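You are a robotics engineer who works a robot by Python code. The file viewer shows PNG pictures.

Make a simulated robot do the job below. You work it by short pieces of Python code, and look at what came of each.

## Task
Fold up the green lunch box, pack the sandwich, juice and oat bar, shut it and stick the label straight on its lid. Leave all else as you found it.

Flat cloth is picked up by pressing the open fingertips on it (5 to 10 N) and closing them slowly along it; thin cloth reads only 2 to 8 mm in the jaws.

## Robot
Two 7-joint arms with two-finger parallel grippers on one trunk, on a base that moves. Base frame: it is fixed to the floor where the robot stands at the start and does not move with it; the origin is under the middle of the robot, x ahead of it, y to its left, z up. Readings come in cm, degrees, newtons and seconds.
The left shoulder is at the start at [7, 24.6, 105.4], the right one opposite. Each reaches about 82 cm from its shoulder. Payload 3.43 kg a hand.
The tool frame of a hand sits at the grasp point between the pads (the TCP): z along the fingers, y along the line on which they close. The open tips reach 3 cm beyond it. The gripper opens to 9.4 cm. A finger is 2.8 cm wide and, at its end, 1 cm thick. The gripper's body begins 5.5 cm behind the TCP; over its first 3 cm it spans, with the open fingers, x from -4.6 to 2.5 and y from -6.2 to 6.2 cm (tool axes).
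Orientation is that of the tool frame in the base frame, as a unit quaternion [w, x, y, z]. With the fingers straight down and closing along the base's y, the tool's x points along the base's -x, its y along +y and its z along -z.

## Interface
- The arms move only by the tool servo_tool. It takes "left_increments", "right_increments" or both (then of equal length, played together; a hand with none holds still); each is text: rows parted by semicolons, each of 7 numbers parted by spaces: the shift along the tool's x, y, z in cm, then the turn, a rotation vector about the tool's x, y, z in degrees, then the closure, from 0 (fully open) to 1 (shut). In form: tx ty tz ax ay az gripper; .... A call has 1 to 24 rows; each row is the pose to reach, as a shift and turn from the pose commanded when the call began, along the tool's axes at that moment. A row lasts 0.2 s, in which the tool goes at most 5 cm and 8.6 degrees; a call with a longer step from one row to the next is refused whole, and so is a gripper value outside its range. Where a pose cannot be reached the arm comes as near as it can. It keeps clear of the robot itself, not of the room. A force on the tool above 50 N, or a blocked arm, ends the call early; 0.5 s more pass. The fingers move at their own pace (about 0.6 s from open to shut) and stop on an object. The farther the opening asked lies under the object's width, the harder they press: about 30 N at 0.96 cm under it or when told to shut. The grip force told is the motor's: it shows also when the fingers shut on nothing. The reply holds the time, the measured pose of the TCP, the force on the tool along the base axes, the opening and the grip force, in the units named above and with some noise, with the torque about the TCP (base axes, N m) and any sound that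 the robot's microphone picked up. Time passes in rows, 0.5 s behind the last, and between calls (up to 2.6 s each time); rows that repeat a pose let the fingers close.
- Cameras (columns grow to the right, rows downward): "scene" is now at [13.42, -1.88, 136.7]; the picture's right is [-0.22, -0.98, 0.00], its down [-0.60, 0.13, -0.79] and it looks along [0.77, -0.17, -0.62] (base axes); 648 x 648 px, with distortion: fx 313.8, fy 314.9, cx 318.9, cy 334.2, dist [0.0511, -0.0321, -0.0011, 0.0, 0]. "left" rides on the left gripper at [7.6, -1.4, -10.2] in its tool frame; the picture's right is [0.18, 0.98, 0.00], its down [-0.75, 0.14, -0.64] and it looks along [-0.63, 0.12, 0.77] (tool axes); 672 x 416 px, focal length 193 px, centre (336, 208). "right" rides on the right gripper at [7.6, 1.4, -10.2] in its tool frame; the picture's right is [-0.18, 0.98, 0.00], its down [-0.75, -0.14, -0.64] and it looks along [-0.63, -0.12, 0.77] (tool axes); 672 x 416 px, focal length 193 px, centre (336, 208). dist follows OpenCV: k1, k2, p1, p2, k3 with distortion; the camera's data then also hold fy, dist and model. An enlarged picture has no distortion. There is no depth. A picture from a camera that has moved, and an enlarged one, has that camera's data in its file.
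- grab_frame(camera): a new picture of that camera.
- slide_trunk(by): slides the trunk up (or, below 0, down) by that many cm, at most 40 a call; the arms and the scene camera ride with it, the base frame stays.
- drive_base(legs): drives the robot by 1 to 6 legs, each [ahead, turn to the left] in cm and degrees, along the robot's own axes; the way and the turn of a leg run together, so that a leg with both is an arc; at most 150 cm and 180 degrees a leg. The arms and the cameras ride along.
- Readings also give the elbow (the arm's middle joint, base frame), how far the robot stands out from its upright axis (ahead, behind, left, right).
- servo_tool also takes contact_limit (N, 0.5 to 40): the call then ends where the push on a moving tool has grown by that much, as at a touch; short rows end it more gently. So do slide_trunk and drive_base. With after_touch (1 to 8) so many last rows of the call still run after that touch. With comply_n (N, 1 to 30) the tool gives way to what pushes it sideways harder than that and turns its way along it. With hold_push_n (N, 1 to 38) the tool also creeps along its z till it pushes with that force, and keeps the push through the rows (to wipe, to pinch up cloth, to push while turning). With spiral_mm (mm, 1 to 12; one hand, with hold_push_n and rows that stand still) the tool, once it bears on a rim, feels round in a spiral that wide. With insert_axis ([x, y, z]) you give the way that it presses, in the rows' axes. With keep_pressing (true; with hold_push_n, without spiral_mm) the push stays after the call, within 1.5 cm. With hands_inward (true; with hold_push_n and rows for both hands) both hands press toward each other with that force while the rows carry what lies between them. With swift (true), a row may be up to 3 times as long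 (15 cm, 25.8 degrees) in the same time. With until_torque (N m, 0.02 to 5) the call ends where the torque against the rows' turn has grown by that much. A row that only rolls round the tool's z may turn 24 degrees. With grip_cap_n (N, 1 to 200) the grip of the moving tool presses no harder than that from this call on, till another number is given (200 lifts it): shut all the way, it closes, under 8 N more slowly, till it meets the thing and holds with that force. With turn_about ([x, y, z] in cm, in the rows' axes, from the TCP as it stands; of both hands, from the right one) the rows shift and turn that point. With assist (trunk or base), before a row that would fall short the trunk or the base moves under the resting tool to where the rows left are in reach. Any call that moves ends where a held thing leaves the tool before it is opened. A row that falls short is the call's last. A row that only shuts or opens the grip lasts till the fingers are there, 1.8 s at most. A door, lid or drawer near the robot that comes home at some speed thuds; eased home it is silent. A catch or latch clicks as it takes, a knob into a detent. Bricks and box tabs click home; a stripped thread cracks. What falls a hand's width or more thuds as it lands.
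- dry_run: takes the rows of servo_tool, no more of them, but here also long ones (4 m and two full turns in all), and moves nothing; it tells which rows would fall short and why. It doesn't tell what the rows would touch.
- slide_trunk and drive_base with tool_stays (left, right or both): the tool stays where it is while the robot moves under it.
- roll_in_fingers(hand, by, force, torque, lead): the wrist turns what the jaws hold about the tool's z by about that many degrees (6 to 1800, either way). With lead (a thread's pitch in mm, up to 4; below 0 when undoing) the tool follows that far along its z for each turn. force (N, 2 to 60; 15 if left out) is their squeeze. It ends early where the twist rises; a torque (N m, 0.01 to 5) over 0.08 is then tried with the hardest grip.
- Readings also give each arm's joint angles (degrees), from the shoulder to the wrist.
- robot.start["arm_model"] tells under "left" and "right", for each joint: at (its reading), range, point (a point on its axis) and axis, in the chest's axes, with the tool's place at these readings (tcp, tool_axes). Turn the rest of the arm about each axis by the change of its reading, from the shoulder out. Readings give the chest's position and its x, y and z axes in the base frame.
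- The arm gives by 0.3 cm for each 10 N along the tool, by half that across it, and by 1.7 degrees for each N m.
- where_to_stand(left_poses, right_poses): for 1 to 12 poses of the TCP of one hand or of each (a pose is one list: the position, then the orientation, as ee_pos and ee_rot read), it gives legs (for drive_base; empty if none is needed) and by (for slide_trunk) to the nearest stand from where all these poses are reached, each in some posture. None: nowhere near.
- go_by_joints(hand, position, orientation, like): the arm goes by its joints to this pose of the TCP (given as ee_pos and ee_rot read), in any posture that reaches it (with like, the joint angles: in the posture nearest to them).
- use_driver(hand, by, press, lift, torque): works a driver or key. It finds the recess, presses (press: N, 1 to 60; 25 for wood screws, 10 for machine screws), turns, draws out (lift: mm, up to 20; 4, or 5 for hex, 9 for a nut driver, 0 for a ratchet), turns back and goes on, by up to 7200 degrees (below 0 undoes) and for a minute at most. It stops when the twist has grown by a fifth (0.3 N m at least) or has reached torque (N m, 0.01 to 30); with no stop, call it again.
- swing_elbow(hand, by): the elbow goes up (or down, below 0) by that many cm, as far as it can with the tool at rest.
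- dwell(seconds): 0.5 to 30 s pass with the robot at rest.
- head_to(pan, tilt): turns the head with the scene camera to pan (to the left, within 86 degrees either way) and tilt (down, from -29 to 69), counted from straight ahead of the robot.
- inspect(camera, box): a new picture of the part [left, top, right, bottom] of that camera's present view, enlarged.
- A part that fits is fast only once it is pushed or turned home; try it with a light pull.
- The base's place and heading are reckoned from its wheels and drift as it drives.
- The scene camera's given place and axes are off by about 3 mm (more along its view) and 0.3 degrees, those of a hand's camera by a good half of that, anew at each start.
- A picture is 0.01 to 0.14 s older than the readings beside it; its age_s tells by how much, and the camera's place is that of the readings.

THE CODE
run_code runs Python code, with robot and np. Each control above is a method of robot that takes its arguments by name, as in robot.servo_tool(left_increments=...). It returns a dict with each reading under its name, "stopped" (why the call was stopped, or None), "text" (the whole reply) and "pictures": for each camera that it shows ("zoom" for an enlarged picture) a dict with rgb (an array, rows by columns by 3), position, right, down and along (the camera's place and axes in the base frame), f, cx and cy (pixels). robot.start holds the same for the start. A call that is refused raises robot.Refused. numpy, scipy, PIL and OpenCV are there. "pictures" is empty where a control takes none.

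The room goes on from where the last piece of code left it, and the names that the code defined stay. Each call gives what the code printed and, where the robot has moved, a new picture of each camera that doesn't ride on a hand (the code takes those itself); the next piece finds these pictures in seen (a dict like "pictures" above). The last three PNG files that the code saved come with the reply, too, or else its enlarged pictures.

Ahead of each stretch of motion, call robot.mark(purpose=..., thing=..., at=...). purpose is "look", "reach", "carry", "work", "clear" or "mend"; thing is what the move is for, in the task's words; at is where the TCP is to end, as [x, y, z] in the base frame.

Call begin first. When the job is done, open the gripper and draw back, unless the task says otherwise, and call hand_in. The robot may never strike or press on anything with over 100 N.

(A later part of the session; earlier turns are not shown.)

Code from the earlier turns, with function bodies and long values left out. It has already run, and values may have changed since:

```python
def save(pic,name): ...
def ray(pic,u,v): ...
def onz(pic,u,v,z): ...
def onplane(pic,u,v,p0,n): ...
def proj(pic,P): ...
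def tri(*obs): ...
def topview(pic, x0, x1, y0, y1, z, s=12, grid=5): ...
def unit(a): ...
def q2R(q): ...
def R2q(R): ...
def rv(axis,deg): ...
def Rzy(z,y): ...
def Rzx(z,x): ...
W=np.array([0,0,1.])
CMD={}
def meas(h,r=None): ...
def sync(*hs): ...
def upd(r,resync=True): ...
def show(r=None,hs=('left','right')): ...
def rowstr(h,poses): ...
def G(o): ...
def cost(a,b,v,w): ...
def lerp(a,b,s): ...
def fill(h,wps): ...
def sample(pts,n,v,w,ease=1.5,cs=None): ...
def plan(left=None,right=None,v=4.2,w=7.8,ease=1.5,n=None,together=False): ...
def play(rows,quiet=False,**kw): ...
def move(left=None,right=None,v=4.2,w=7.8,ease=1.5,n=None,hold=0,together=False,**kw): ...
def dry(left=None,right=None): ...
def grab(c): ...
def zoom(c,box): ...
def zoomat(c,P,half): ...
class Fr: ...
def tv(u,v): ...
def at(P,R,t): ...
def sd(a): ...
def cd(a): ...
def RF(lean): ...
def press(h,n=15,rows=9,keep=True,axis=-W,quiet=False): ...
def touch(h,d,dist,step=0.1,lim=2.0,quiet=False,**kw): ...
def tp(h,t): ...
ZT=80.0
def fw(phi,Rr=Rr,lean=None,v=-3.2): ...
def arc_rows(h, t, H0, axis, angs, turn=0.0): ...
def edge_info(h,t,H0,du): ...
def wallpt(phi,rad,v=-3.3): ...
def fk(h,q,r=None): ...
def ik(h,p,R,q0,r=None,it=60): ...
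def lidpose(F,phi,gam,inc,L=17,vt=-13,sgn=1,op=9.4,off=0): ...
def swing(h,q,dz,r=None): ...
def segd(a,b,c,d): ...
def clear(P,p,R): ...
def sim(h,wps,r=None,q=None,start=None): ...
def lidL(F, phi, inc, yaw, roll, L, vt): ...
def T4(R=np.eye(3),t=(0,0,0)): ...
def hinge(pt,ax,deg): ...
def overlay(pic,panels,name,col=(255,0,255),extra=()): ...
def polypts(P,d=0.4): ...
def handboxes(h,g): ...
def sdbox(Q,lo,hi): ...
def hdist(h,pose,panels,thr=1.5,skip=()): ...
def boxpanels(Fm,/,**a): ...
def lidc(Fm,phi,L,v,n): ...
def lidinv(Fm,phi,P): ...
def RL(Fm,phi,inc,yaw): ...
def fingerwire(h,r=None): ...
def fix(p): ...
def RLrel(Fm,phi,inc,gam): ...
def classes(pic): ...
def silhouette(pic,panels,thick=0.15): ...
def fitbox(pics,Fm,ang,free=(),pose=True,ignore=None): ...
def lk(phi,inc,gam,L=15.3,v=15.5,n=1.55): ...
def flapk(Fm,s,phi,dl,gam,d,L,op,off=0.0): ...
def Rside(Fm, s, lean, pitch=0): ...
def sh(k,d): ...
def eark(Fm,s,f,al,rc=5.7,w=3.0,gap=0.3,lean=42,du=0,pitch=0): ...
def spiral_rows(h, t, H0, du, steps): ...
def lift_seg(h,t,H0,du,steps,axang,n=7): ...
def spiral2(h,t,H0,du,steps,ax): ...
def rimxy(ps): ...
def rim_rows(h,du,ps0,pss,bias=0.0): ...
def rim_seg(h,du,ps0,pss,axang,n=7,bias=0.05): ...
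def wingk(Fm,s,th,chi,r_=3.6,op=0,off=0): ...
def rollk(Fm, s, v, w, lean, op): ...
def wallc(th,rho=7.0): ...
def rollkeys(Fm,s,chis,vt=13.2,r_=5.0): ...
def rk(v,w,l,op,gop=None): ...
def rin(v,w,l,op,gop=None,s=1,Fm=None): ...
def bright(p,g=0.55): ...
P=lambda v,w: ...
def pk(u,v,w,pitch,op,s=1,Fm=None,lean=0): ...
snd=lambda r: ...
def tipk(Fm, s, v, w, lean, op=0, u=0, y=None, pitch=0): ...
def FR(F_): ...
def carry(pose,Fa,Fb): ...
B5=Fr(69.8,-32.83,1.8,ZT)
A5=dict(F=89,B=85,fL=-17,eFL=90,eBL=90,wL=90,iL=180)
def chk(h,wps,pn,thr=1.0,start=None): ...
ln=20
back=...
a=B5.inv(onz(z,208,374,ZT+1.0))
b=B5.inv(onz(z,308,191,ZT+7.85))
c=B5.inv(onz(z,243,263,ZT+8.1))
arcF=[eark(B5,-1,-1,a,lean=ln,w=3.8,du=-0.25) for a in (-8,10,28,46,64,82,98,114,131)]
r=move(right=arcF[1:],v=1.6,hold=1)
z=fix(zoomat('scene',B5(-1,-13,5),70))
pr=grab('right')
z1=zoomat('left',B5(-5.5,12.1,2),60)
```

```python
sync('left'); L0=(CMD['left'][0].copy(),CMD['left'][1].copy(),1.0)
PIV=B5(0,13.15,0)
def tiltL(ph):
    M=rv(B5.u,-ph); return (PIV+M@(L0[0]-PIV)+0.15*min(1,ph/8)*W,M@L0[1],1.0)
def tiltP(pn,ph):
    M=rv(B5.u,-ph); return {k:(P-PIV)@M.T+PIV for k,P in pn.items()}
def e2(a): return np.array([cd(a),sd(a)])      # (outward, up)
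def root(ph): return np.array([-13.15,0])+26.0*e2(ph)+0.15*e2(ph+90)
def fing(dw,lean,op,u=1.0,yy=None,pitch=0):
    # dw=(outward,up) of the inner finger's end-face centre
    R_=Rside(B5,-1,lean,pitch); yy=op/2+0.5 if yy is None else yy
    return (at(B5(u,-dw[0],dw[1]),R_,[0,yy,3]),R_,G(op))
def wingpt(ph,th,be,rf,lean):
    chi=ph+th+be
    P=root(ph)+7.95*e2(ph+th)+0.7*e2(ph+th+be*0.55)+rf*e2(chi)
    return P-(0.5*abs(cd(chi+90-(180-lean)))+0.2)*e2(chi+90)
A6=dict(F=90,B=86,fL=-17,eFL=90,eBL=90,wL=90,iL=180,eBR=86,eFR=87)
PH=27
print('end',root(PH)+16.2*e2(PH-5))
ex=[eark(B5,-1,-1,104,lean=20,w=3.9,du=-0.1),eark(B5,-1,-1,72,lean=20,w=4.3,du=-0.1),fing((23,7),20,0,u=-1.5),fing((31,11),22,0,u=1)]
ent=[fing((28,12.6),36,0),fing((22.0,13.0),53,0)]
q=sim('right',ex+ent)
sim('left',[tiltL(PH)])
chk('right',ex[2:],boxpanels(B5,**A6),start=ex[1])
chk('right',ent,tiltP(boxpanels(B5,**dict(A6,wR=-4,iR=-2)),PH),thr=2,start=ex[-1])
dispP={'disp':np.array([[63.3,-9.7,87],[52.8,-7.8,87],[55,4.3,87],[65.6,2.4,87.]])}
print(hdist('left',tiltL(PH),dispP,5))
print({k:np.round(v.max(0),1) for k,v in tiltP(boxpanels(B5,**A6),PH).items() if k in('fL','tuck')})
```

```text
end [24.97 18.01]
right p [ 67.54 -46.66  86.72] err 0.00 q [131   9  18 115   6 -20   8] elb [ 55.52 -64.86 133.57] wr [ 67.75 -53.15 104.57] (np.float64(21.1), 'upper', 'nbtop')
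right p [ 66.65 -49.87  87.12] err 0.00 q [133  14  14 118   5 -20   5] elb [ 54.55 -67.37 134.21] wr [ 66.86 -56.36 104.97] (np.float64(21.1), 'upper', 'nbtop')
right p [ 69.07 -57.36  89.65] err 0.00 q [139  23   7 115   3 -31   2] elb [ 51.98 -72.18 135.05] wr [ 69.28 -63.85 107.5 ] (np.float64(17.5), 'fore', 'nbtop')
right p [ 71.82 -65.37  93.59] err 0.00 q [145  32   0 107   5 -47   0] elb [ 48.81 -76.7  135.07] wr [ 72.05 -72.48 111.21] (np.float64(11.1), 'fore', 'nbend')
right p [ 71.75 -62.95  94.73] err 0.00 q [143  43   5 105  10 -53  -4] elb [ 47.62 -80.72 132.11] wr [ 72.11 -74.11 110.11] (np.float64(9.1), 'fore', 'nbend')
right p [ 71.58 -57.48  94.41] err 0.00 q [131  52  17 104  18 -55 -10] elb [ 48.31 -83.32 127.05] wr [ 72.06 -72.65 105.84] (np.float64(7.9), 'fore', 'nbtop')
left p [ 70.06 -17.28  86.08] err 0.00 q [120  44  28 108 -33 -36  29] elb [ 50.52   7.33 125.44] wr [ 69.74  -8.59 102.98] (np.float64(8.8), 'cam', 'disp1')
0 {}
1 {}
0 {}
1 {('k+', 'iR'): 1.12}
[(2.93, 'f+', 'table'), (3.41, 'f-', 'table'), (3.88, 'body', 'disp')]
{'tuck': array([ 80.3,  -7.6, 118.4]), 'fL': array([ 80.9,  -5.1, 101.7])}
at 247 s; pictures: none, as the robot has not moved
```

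```python
robot.mark(purpose='clear',thing='front right ear of the lunch box',at=[float(x) for x in ex[-1][0]])
r=move(right=ex,v=3.5); print(snd(r))
z=fix(zoomat('scene',B5(-1,-15,5),70)); save(z,'c.png')
robot.mark(purpose='work',thing='lunch box (tip it to get under the right side wall)',at=[float(x) for x in tiltL(PH)[0]])
r=move(left=[tiltL(9),tiltL(18),tiltL(PH)],w=5); print(snd(r))
pnT=tiltP(boxpanels(B5,**dict(A6,wR=-4,iR=-2)),PH)
pz=fix(zoomat('scene',B5(3,0,14),170)); overlay(pz,pnT,'a.png')
pr=grab('right'); overlay(pr,pnT,'b.png')
```

```text
t 249.4 stopped: None ["right joints allow a turn about the tool's z of: [210.0, -220.0]"]
  right p [ 71.85 -65.18  93.6 ] F [ 0.8 -0.5  0.2] M [0.02 0.01 0.02] open 0.02 gf 23.7 elb [ 48.83 -76.47 135.08] q [144  32   0 107   5 -48   0]
[]
t 252.4 stopped: None ["left joints allow a turn about the tool's z of: [230.0, -210.0]"]
  left p [ 69.92 -17.39  85.96] F [ 0.3 -0.8 -0.9] M [ 0.11  0.05 -0.02] open 1.32 gf 29.8 elb [ 50.62   6.93 125.36] q [120  44  28 108 -33 -36  30]
[]
at 252 s; pictures: scene, c.png, a.png, b.png
```

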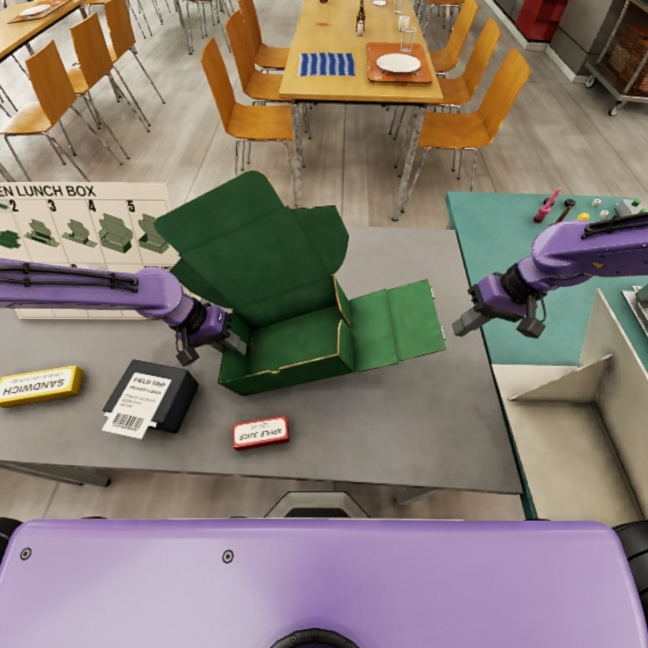

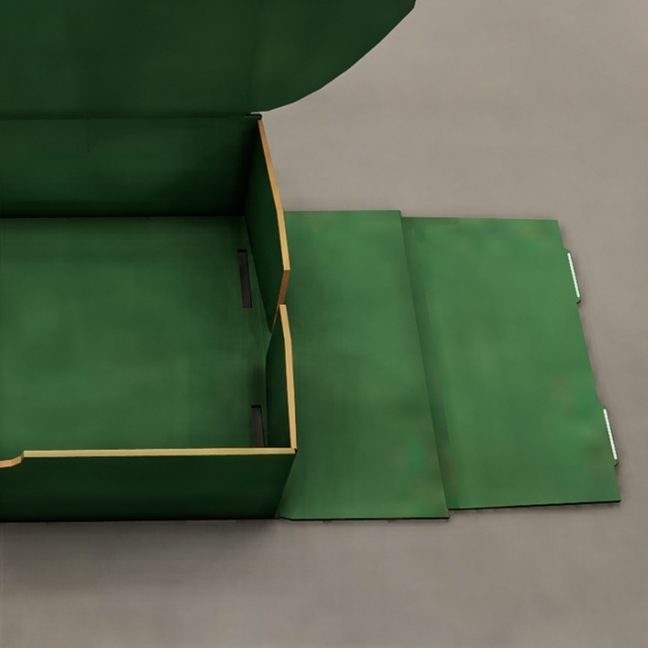

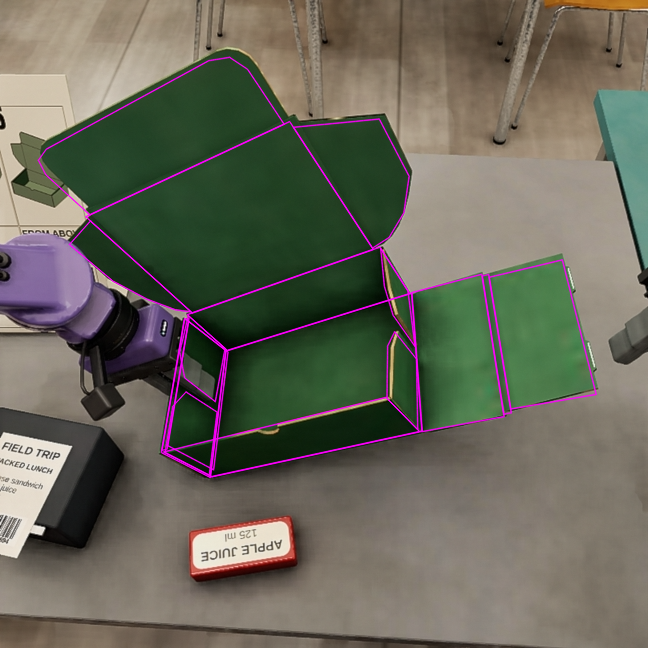

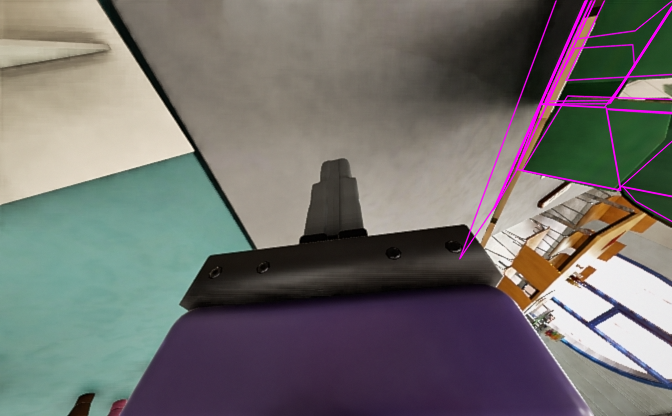

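```python
robot.mark(purpose='reach',thing='right side wall of the lunch box',at=[float(x) for x in ent[-1][0]])
r=move(right=ent,v=3.5); print(snd(r))
pr=grab('right'); overlay(pr,pnT,'c.png')
P0=wingpt(0,50,25,4.2,52); print(P0)
rr=[fing((21.6,13.3),53,0),fing((20.8,12.4),53,0),fing(P0,52,0)]
robot.mark(purpose='work',thing='right side wall of the lunch box',at=[float(x) for x in rr[-1][0]])
r=move(left=[tiltL(18),tiltL(9),tiltL(0)],right=rr,w=3.5,together=True); print(snd(r))
pnW=boxpanels(B5,**dict(A6,wR=50,iR=25))
pz=fix(zoomat('scene',B5(0,-14,6),80)); overlay(pz,pnW,'a.png')
pr=grab('right'); overlay(pr,pnW,'b.png')
```

```text
t 254.2 stopped: None ["right joints allow a turn about the tool's z of: [210.0, -190.0]"]
  right p [ 71.78 -57.43  94.46] F [-0.8  0.2  0. ] M [-0.02  0.   -0.03] open 0.02 gf 23.4 elb [ 48.39 -83.08 127.15] q [131  51  17 104  19 -55 -11]
[]
[19.94 10.77]
t 256.6 stopped: None ["left joints allow a turn about the tool's z of: [260.0, -150.0]", "right joints allow a turn about the tool's z of: [210.0, -190.0]", 'heard: click, click, click, click']
  left p [ 70.01 -20.22  86.48] F [ 1.2  0.  -0.1] M [-0.3   0.03  0.17] open 1.32 gf 30.2 elb [ 54.78  -7.73 132.71] q [129  10  21 108 -35 -37  56]
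  right p [ 71.54 -55.32  92.26] F [-1.3 -0.3 -1.3] M [-0.07  0.   -0.01] open 0.02 gf 23.1 elb [ 49.88 -81.96 126.25] q [126  49  20 104  19 -50 -14]
['heard: click, click, click, click']
at 257 s; pictures: scene, c.png, a.png, b.png
```

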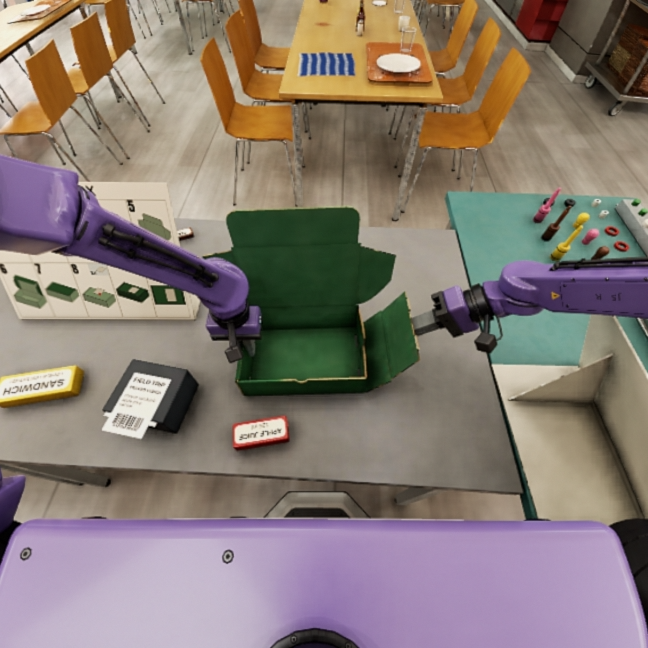

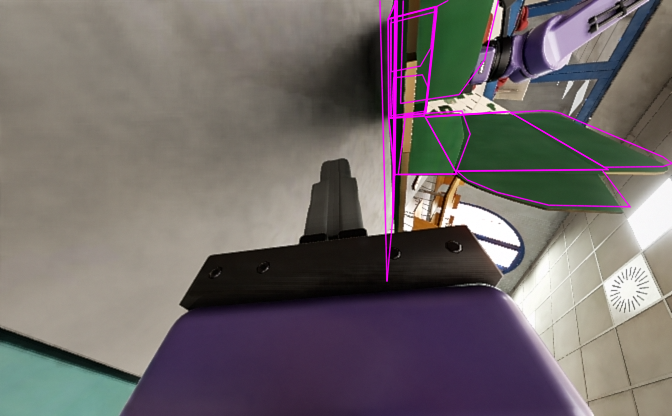

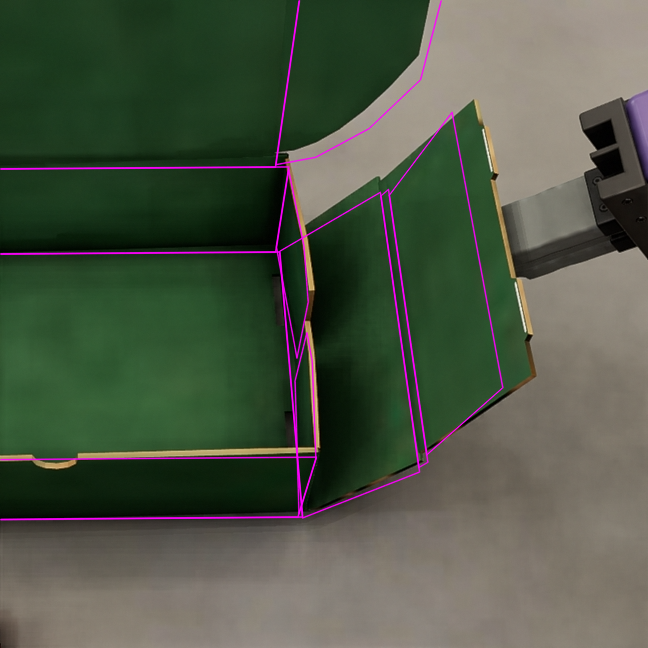

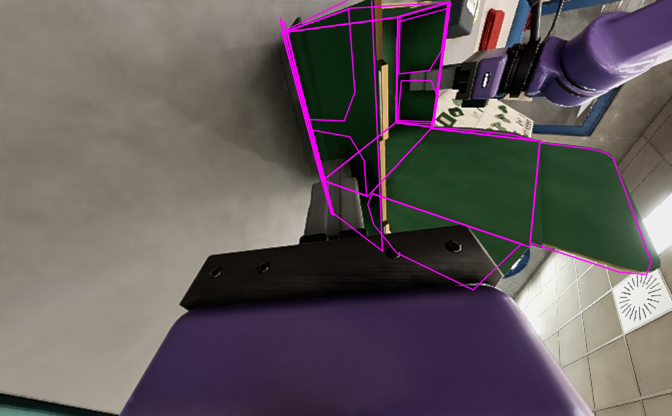

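```python
sched=[(62,15,52,0),(74,15,52,1.5),(84,17,51,3.2),(89,28,50,4.6),(90,45,48,5.4),(90,62,44,5.6),(90,78,38,5.5),(90,93,30,5.2)]
ks=[]
for th,be,l,op in sched:
    ph=1.3 if be<60 else 0.7
    k=fing(wingpt(ph,th-ph,be,4.1,l),l,op,u=0.5); ks.append(k)
    oc=B5.inv(k[0]+k[1]@np.array([0,-op/2,3])); ic=B5.inv(k[0]+k[1]@np.array([0,op/2,3]))
    print(th,be,'outer',oc[1:],'inner',ic[1:],hdist('right',k,boxpanels(B5,**dict(A6,wR=th,iR=be)),1.0))
q=sim('right',ks[1::2])
```

```text
62 15 outer [-18.61  11.89] inner [-18.61  11.89] [(0.12, 'f+', 'iR'), (0.83, 'f-', 'iR')]
74 15 outer [-16.94  11.59] inner [-16.02  12.77] [(0.16, 'f+', 'iR')]
84 17 outer [-15.6   10.58] inner [-13.59  13.06] [(0.27, 'f+', 'iR')]
89 28 outer [-14.5    9.25] inner [-11.54  12.78] [(0.43, 'f+', 'iR')]
90 45 outer [-13.76   8.  ] inner [-10.14  12.01] [(0.59, 'f+', 'iR'), (0.91, 'f-', 'rR'), (0.91, 'f-', 'wR'), (0.94, 'f-', 'eBR')]
90 62 outer [-13.38   6.98] inner [-9.35 10.87] [(0.25, 'f-', 'eBR'), (0.48, 'f+', 'iR'), (0.53, 'f-', 'wR'), (0.6, 'f-', 'eFR')]
90 78 outer [-13.17   6.5 ] inner [-8.84  9.89] [(0.08, 'f-', 'eBR'), (0.18, 'f-', 'eFR'), (0.33, 'f-', 'wR'), (0.49, 'f+', 'iR')]
90 93 outer [-13.12   6.26] inner [-8.61  8.86] [(0.03, 'f-', 'eBR'), (0.1, 'f-', 'eFR'), (0.29, 'f-', 'wR'), (0.49, 'f+', 'iR')]
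right p [ 70.89 -51.65  94.03] err 0.00 q [128  46  21 109  19 -45 -12] elb [ 50.52 -81.09 127.71] wr [ 71.37 -66.61 105.73] (np.float64(10.5), 'fore', 'nbtop')
right p [ 70.78 -48.13  92.95] err 0.00 q [125  40  25 109  19 -38 -12] elb [ 52.52 -78.91 127.81] wr [ 71.25 -62.67 105.16] (np.float64(13.4), 'fore', 'nbtop')
right p [ 70.72 -46.26  91.09] err 0.00 q [125  33  25 109  18 -32 -11] elb [ 54.31 -75.75 128.8 ] wr [ 71.14 -59.45 104.75] (np.float64(17.4), 'fore', 'nbtop')
right p [ 70.69 -45.17  90.16] err 0.00 q [131  17  20 110  17 -28  -1] elb [ 55.19 -68.26 132.94] wr [ 70.99 -54.67 106.62] (np.float64(19.6), 'fore', 'nbtop')
at 257 s; pictures: none, as the robot has not moved
```

```python
sched=[(62,15,52,0),(74,15,52,1.5),(84,17,51,3.2),(89,28,50,4.6),(90,45,48,5.5),(90,62,44,5.9)]
ks=[]
for th,be,l,op in sched:
    ph=1.3 if be<60 else 0.7
    ks.append(fing(wingpt(ph,th-ph,be,4.1,l),l,op,u=0.5))
r=move(right=ks,v=1.3,contact_limit=9); print(snd(r), r['left_force'], r['left_moment'])
pnW=boxpanels(B5,**dict(A6,wR=90,iR=62))
pz=fix(zoomat('scene',B5(0,-12,6),70)); overlay(pz,pnW,'a.png')
pr=grab('right'); overlay(pr,pnW,'b.png')
z1=zoomat('right',B5(-8,-12.7,7.8),45); save(bright(z1),'c.png')
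```

```text
t 261.7 stopped: None ["right joints allow a turn about the tool's z of: [210.0, -220.0]"]
  right p [ 70.9  -46.13  91.13] F [-0.5 -0.6  3.3] M [ 0.21  0.05 -0.01] open 5.95 gf 1.5 elb [ 54.14 -75.78 128.79] q [124  33  25 109  18 -33 -11]
[] [-0.3, 0.9, -0.2] [0.03, 0.02, -0.01]
at 262 s; pictures: scene, a.png, b.png, c.png
```

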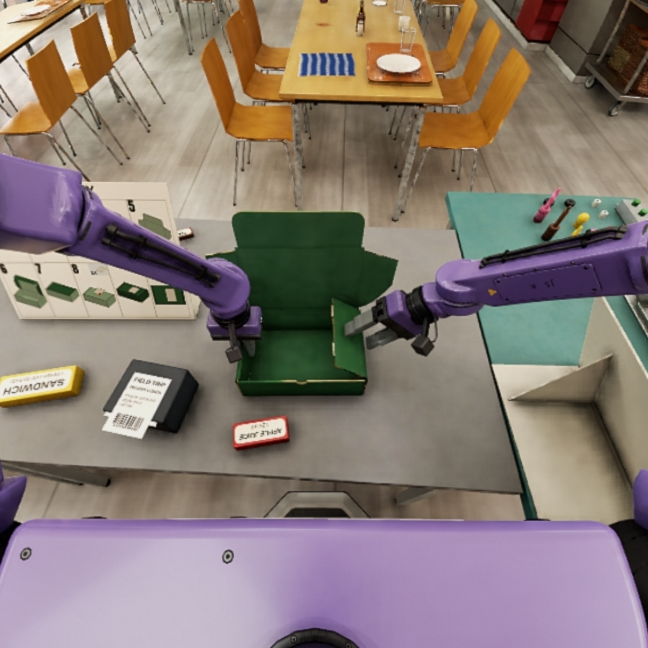

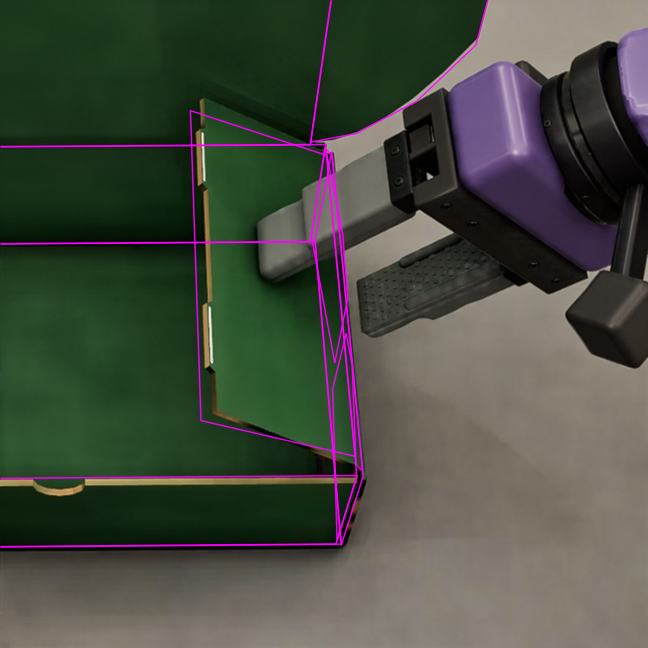

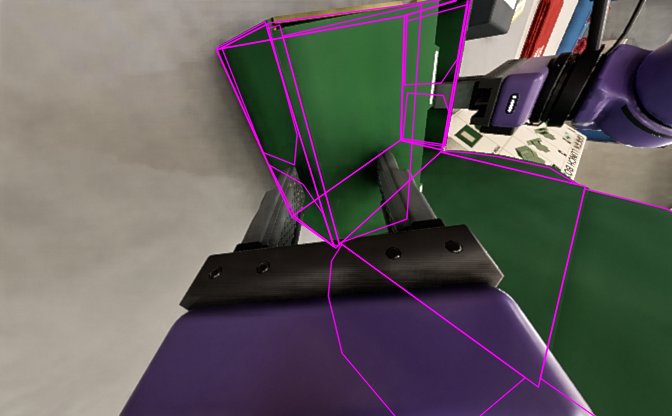

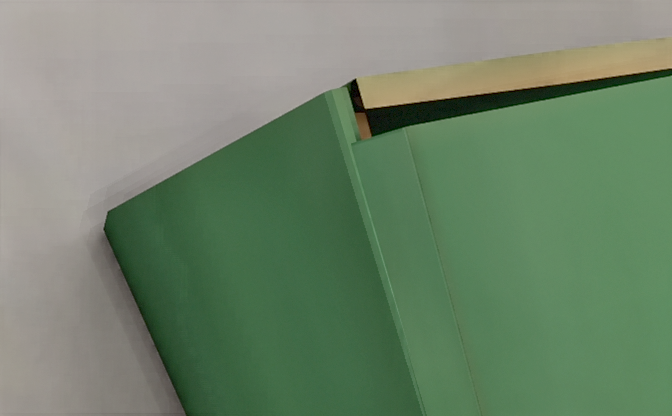

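```python
def rollR(ga,lean,rf=3.6,u=0.3):
    s_=0.7+rf*cd(ga)+0.35*max(0,sd(ga)); w_=8.15-rf*sd(ga)+0.15*cd(ga); op=(s_+0.5)/cd(lean)
    R_=Rside(B5,-1,lean); return (at(B5(u,-12.9+s_,w_),R_,[0,op/2,3]),R_,G(op))
ks=[rollR(-12,37,3.4),rollR(3,29,3.5),rollR(20,20),rollR(40,10),rollR(60,3)]
for k in ks: print(round((1-k[2])*9.4,2),B5.inv(k[0]+k[1]@np.array([0,-(1-k[2])*4.7,3])),hdist('right',k,{n:p for n,p in boxpanels(B5,**A6).items() if n in('lid','fR','tuck','F','B')},1.5))
r=move(right=ks,v=1.3,w=6,contact_limit=14); print(snd(r), r['left_force'], r['left_moment'])
pnW=boxpanels(B5,**dict(A6,wR=90,iR=150))
pz=fix(zoomat('scene',B5(0,-12,6),60)); save(bright(pz),'a.png')
pr=grab('right'); overlay(pr,pnW,'b.png')
z1=zoomat('right',B5(-8,-12.7,7.8),45); save(bright(z1),'c.png')
```

```text
5.67 [  0.3  -13.4    5.59] []
5.39 [  0.3 -13.4   5.5] []
5.0 [  0.3  -13.4    5.35] []
4.25 [  0.3  -13.4    5.21] []
3.31 [  0.3  -13.4    4.93] []
t 264.3 stopped: None ["right joints allow a turn about the tool's z of: [0.0, -260.0]"]
  right p [ 70.44 -44.53  88.26] F [-1.2  2.6  4.2] M [ 0.16  0.   -0.01] open 3.37 gf 1.2 elb [ 52.54 -52.75 135.27] q [136 -15  14 105  17 -33  22]
[] [1.0, -0.6, -1.0] [-0.09, 0.21, 0.01]
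at 264 s; pictures: scene, a.png, b.png, c.png
```

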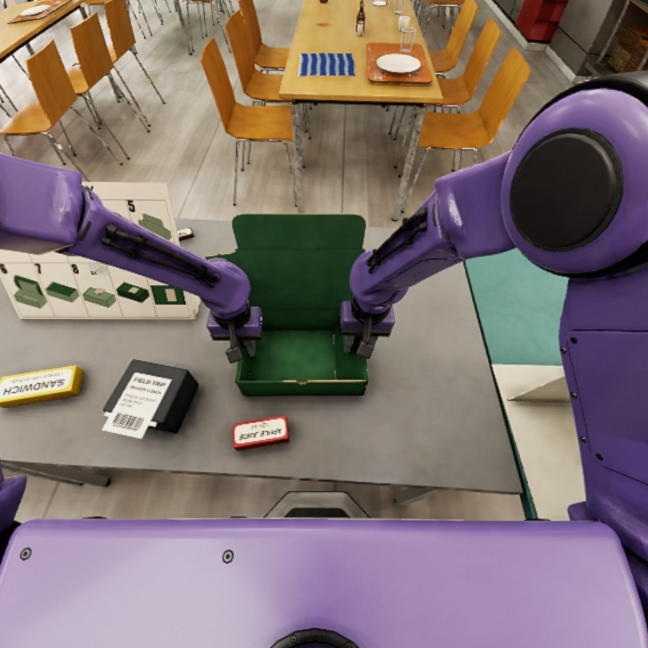

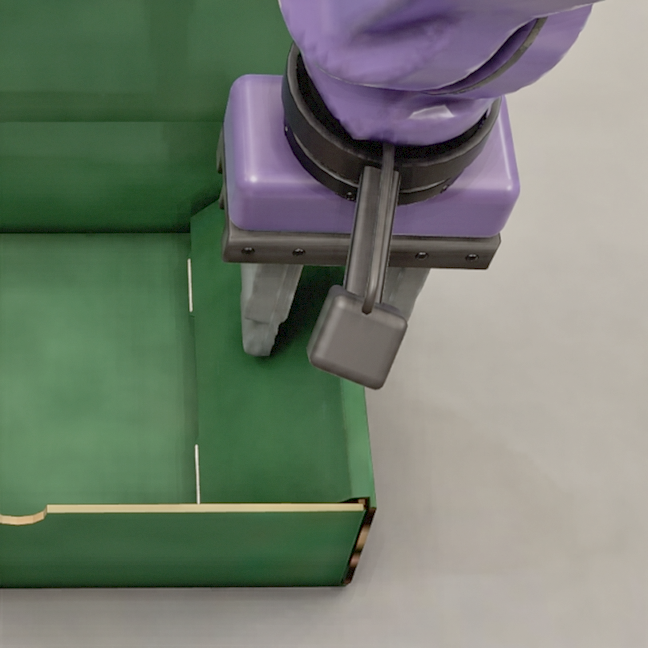

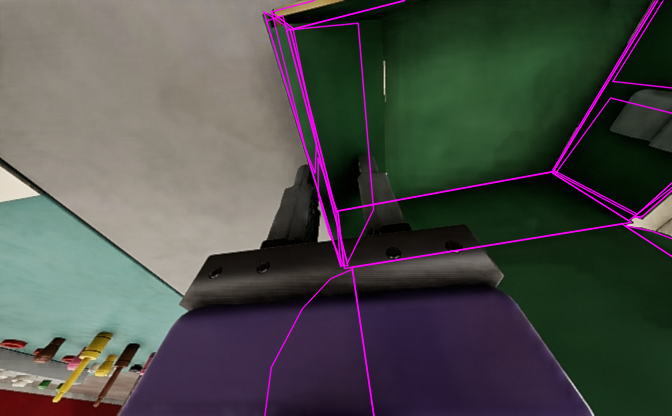

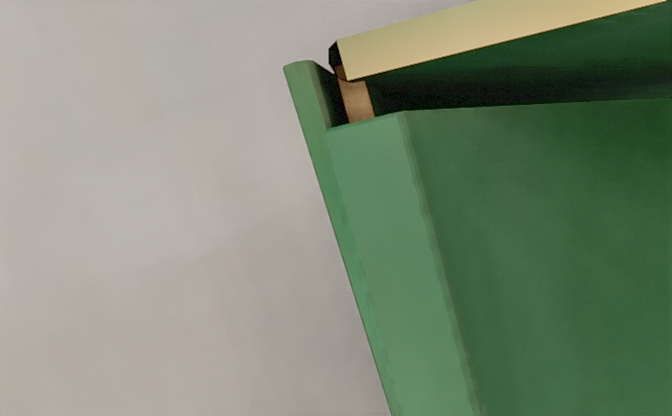

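```python
RR=Rside(B5,-1,0)
def wallR(w,op,gop=None,vo=-13.4): return (at(B5(0.3,vo+op/2,w),RR,[0,0,3]),RR,G(op if gop is None else gop))
rows=[wallR(4.6,3.0),wallR(4.1,2.65),wallR(3.3,2.65),wallR(2.4,2.65),wallR(1.6,2.65),wallR(1.3,2.3),wallR(1.2,1.9),wallR(1.2,1.5),wallR(1.2,1.35,1.1),wallR(1.2,1.35,1.1),wallR(1.2,1.35,1.1)]
r=play({'right':rows},contact_limit=18); print(snd(r), r['left_force'], r['left_moment'])
pz=fix(zoomat('scene',B5(-3,-12,4),35)); save(bright(pz),'a.png')
z1=zoomat('right',B5(-5,-12.0,0.4),45); save(bright(z1,0.45),'b.png')
z1=zoomat('right',B5(-8,-12.7,7.8),45); save(bright(z1),'c.png')
```

```text
t 266.4 stopped: stopped in row 4 (right hand): the held thing left the tool; the commanded pose is now the measured one ["right joints allow a turn about the tool's z of: [60.0, -270.0]", 'stopped in row 4 (right hand): the held thing left the tool; the commanded pose is now the measured one']
  right p [ 70.51 -44.67  86.67] F [ 0.5  0.8 -0.2] M [ 0.03 -0.01  0.  ] open 2.73 gf 2.2 elb [ 55.41 -56.61 133.35] q [130  -6  22 103 -16 -35  49]
['stopped in row 4 (right hand): the held thing left the tool; the commanded pose is now the measured one'] [-0.3, 0.0, 0.3] [-0.21, -0.01, 0.03]
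at 266 s; pictures: scene, a.png, b.png, c.png
```

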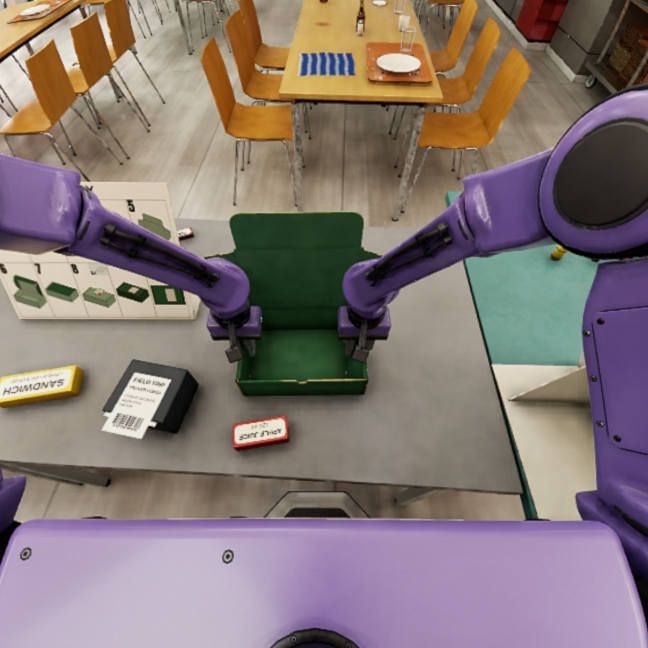

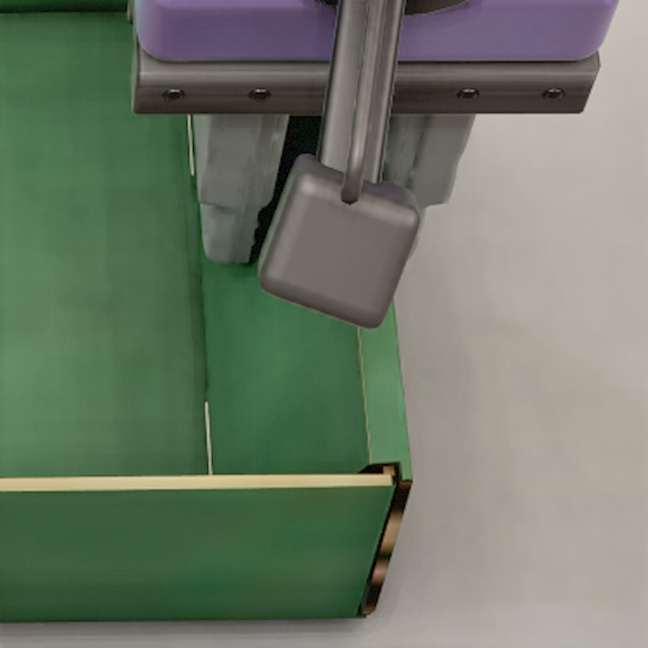

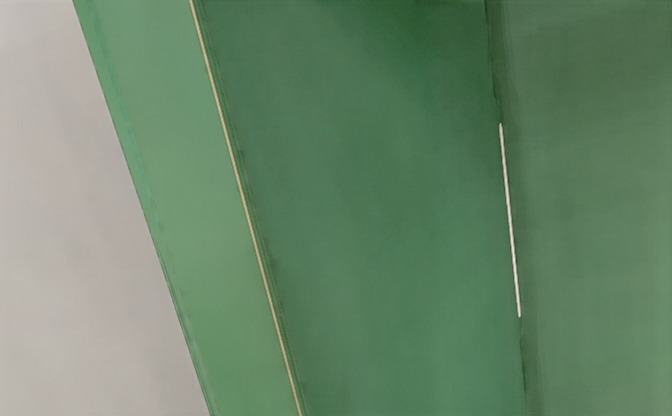

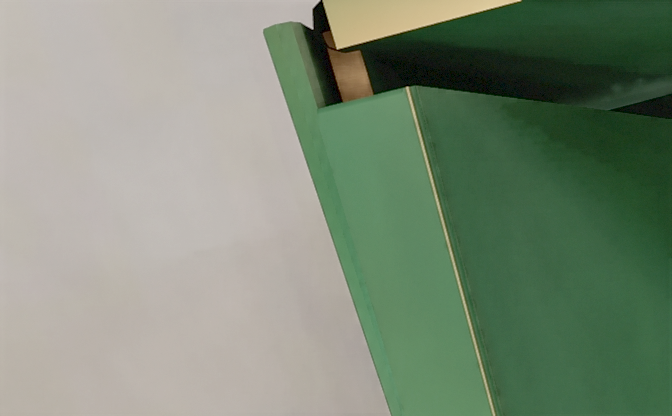

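```python
rows=[wallR(3.0,2.65),wallR(2.3,2.65),wallR(1.6,2.65),wallR(1.3,2.3),wallR(1.2,1.9),wallR(1.2,1.5),wallR(1.2,1.35,1.1),wallR(1.2,1.35,1.1),wallR(1.2,1.35,1.1)]
r=play({'right':rows},contact_limit=18); print(snd(r), r['left_force'], r['left_moment'])
print(B5.inv(tp('right',[0,0,3])))
pz=fix(zoomat('scene',B5(-3,-12,4),35)); save(bright(pz),'a.png')
z1=zoomat('right',B5(-5,-12.0,0.4),45); save(bright(z1,0.45),'b.png')
z1=zoomat('right',B5(-8,-12.7,7.8),45); save(bright(z1),'c.png')
```

```text
t 268.0 stopped: stopped in row 5 (right hand): the force on the tool changed by as much as was asked; the commanded pose now lies on the row's line, as far along as the tool got ["right joints allow a turn about the tool's z of: [70.0, -260.0]", "stopped in row 5 (right hand): the force on the tool changed by as much as was asked; the commanded pose now lies on the row's line, as far along as the tool got"]
  right p [ 70.72 -44.69  85.77] F [ 0.3 -0.6  1.6] M [ 0.48  0.16 -0.02] open 2.47 gf 17.5 elb [ 55.69 -57.42 132.62] q [129  -6  21 103 -17 -32  47]
["stopped in row 5 (right hand): the force on the tool changed by as much as was asked; the commanded pose now lies on the row's line, as far along as the tool got"] [0.8, -0.2, -1.0] [-0.09, -0.11, 0.08]
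[  0.57 -11.79   2.77]
at 268 s; pictures: scene, a.png, b.png, c.png
```

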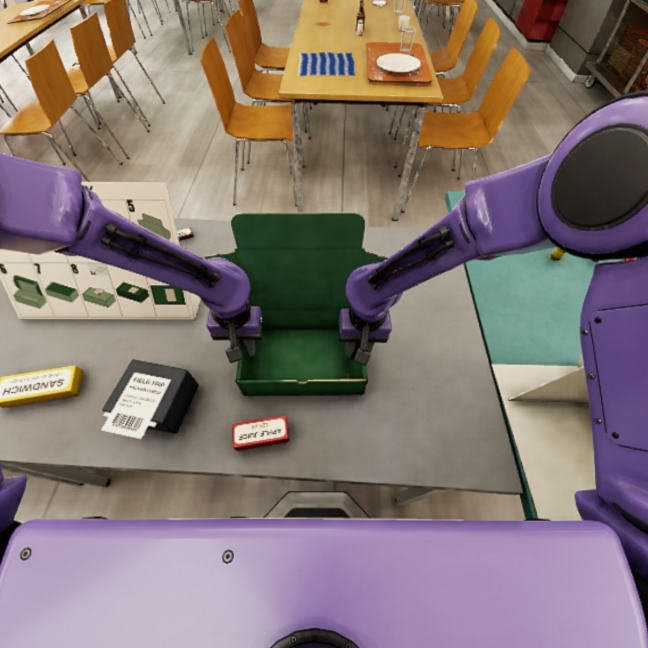

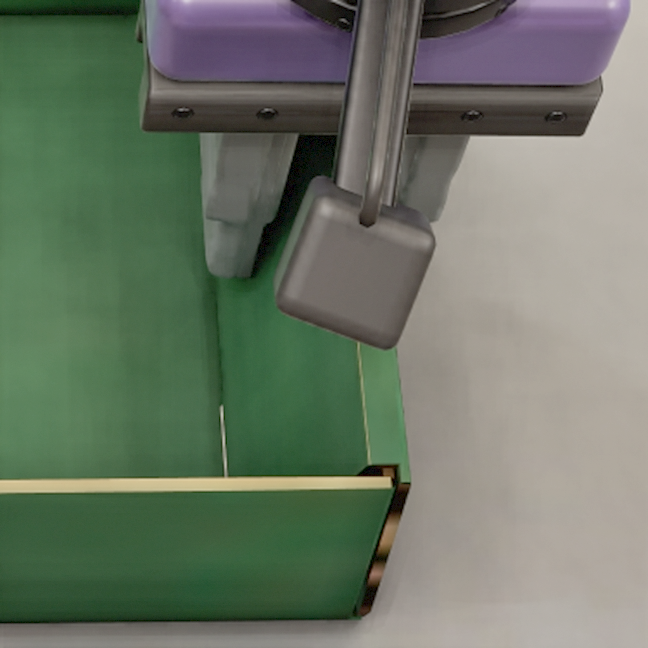

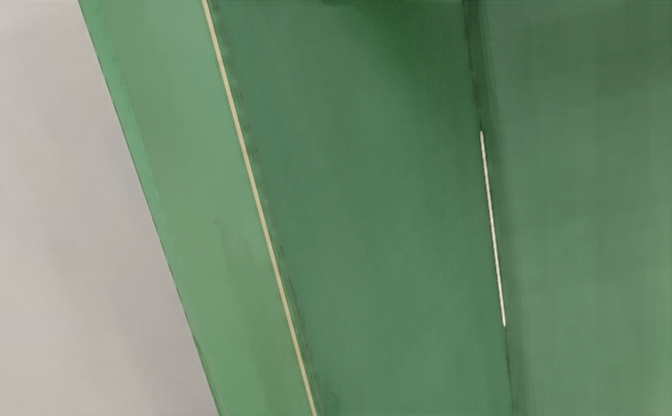

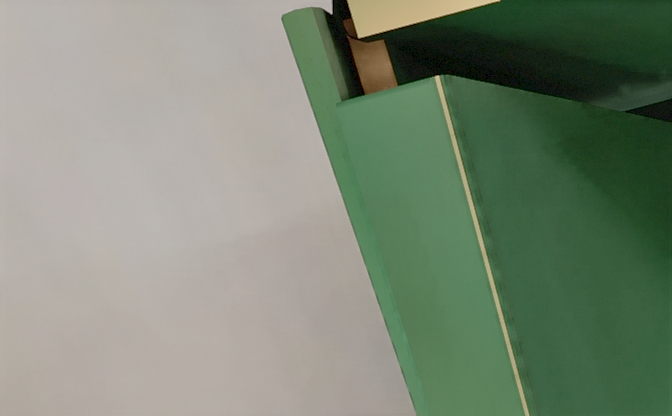

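```python
vo=-13.2
rows=[wallR(2.8,3.0,3.5,vo),wallR(2.5,3.5,3.5,vo),wallR(1.8,3.5,3.5,vo),wallR(1.1,3.5,3.5,vo),wallR(0.85,3.5,3.5,vo)]
r=play({'right':rows},contact_limit=12); print(snd(r), r['left_force'], r['left_moment'])
print(B5.inv(tp('right',[0,0,3])))
if not r['stopped']:
    rows=[wallR(0.9,3.1,2.9,vo),wallR(1.0,2.7,2.3,vo),wallR(1.1,2.2,1.7,vo),wallR(1.15,1.8,1.2,vo),wallR(1.2,1.5,0.8,vo),wallR(1.2,1.35,0.8,vo),wallR(1.2,1.35,0.8,vo),wallR(1.2,1.35,0.8,vo)]
    r=play({'right':rows}); print(snd(r), r['left_force'], r['left_moment'])
print(B5.inv(tp('right',[0,0,3])))
pz=fix(zoomat('scene',B5(-3,-12,4),35)); save(bright(pz),'a.png')
z1=zoomat('right',B5(-5,-12.0,0.4),45); save(bright(z1,0.45),'b.png')
```

```text
t 269.6 stopped: None ["right joints allow a turn about the tool's z of: [50.0, -270.0]"]
  right p [ 70.29 -44.35  83.93] F [-1.2  2.1  4.2] M [ 0.26 -0.01  0.04] open 3.57 gf 2.4 elb [ 56.5  -54.76 131.4 ] q [126 -10  20 101 -16 -32  49]
[] [-0.5, -0.9, -1.4] [-0.17, 0.2, -0.05]
[  0.13 -11.57   0.93]
t 271.2 stopped: None ["right joints allow a turn about the tool's z of: [60.0, -260.0]"]
  right p [ 70.4  -45.32  84.33] F [0.7 3.7 2.3] M [ 0.72 -0.05  0.04] open 1.75 gf 20.7 elb [ 56.44 -55.97 131.97] q [127  -8  20 102 -17 -32  48]
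[] [-0.4, -3.6, -0.4] [-0.1, 0.01, -0.03]
[  0.22 -12.5    1.33]
at 271 s; pictures: scene, a.png, b.png
```

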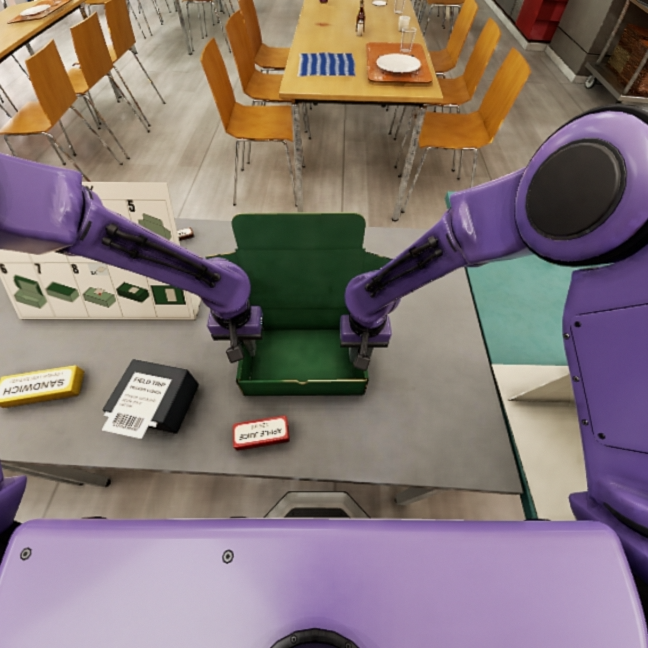

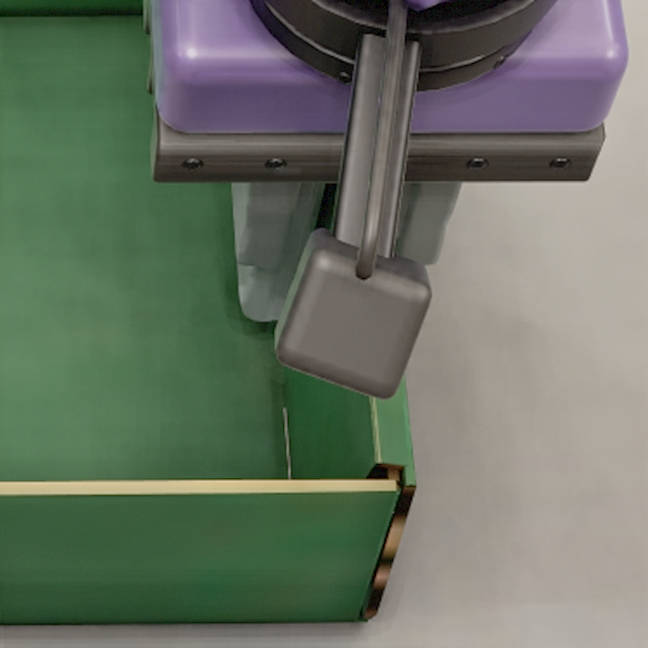

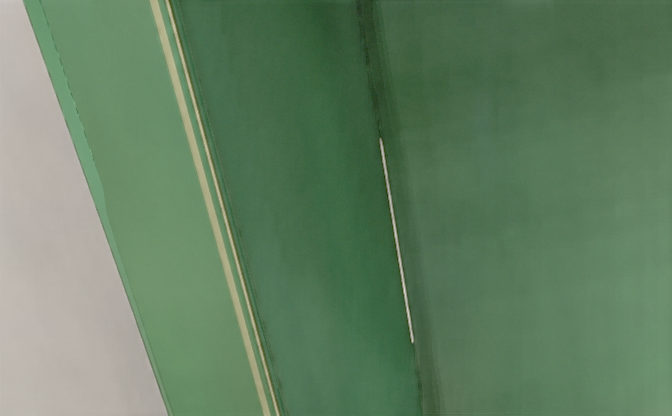

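```python
vo=-13.25
k=wallR(1.3,1.35,0,vo)
r=play({'right':[k]*5}); print(snd(r), r['left_force'], r['left_moment'])
print(B5.inv(tp('right',[0,0,3])))
pz=fix(zoomat('scene',B5(-3,-12,4),35)); save(bright(pz),'a.png')
z1=zoomat('right',B5(-5,-12.0,0.4),45); save(bright(z1,0.45),'b.png')
```

```text
t 272.3 stopped: None ["right joints allow a turn about the tool's z of: [60.0, -260.0]"]
  right p [ 70.3  -45.23  84.3 ] F [-0.7  3.4  1.1] M [ 0.69 -0.09  0.01] open 1.7 gf 20.0 elb [ 55.76 -55.95 131.63] q [127  -8  20 102 -17 -32  48]
[] [0.4, -2.5, 0.3] [-0.16, 0.04, -0.02]
[  0.12 -12.42   1.3 ]
at 272 s; pictures: scene, a.png, b.png
```

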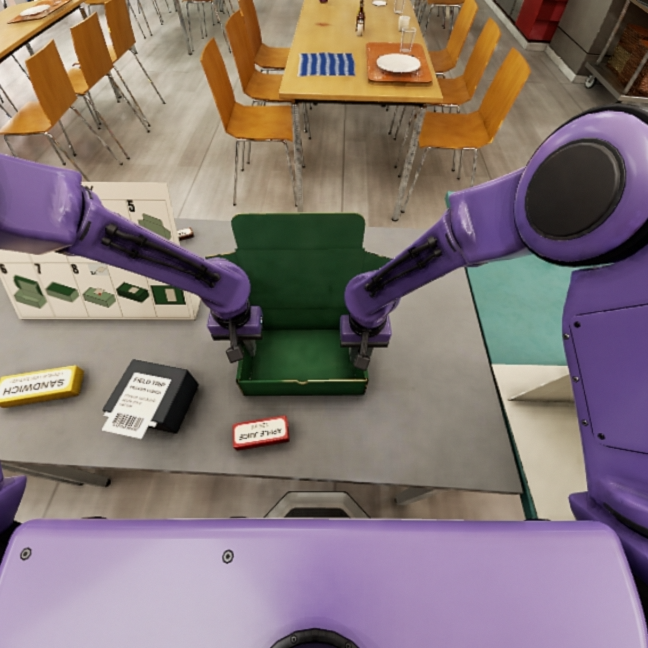

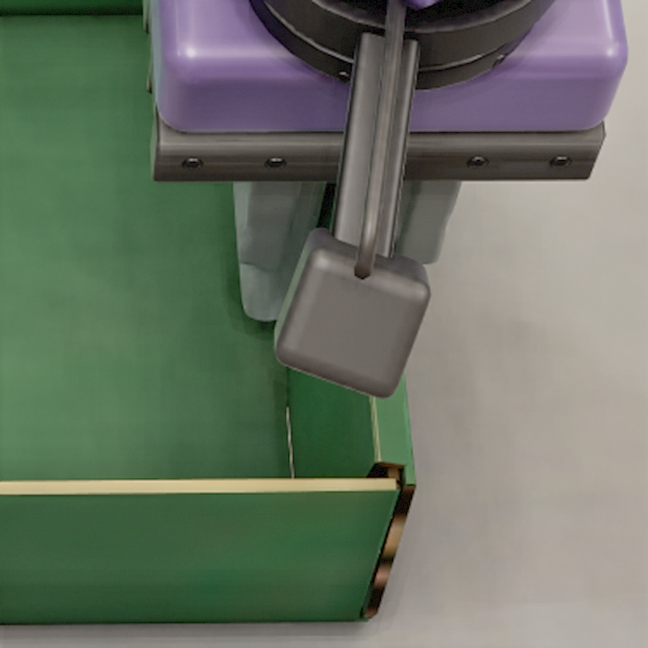

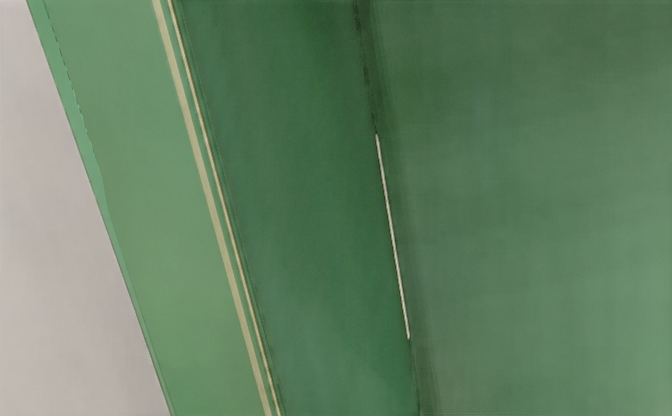

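```python
k0=wallR(1.15,1.7,2.2,-13.3); k=wallR(1.2,1.35,0,-13.3)
r=play({'right':[k0,k0,k,k,k,k]}); print(snd(r), r['left_force'], r['left_moment'])
print(B5.inv(tp('right',[0,0,3])))
pz=fix(zoomat('scene',B5(-3,-12,4),35)); save(bright(pz),'a.png')
z1=zoomat('right',B5(-5,-12.0,0.4),45); save(bright(z1,0.45),'b.png')
```

```text
t 273.7 stopped: None ["right joints allow a turn about the tool's z of: [60.0, -260.0]"]
  right p [ 70.46 -45.43  84.13] F [-1.1 -0.1  1.4] M [ 0.46 -0.54  0.08] open 1.29 gf 29.5 elb [ 56.13 -56.01 131.75] q [127  -8  19 102 -17 -32  48]
[] [0.9, -0.3, 0.1] [-0.07, 0.31, 0.09]
[  0.28 -12.64   1.13]
at 274 s; pictures: scene, a.png, b.png
```

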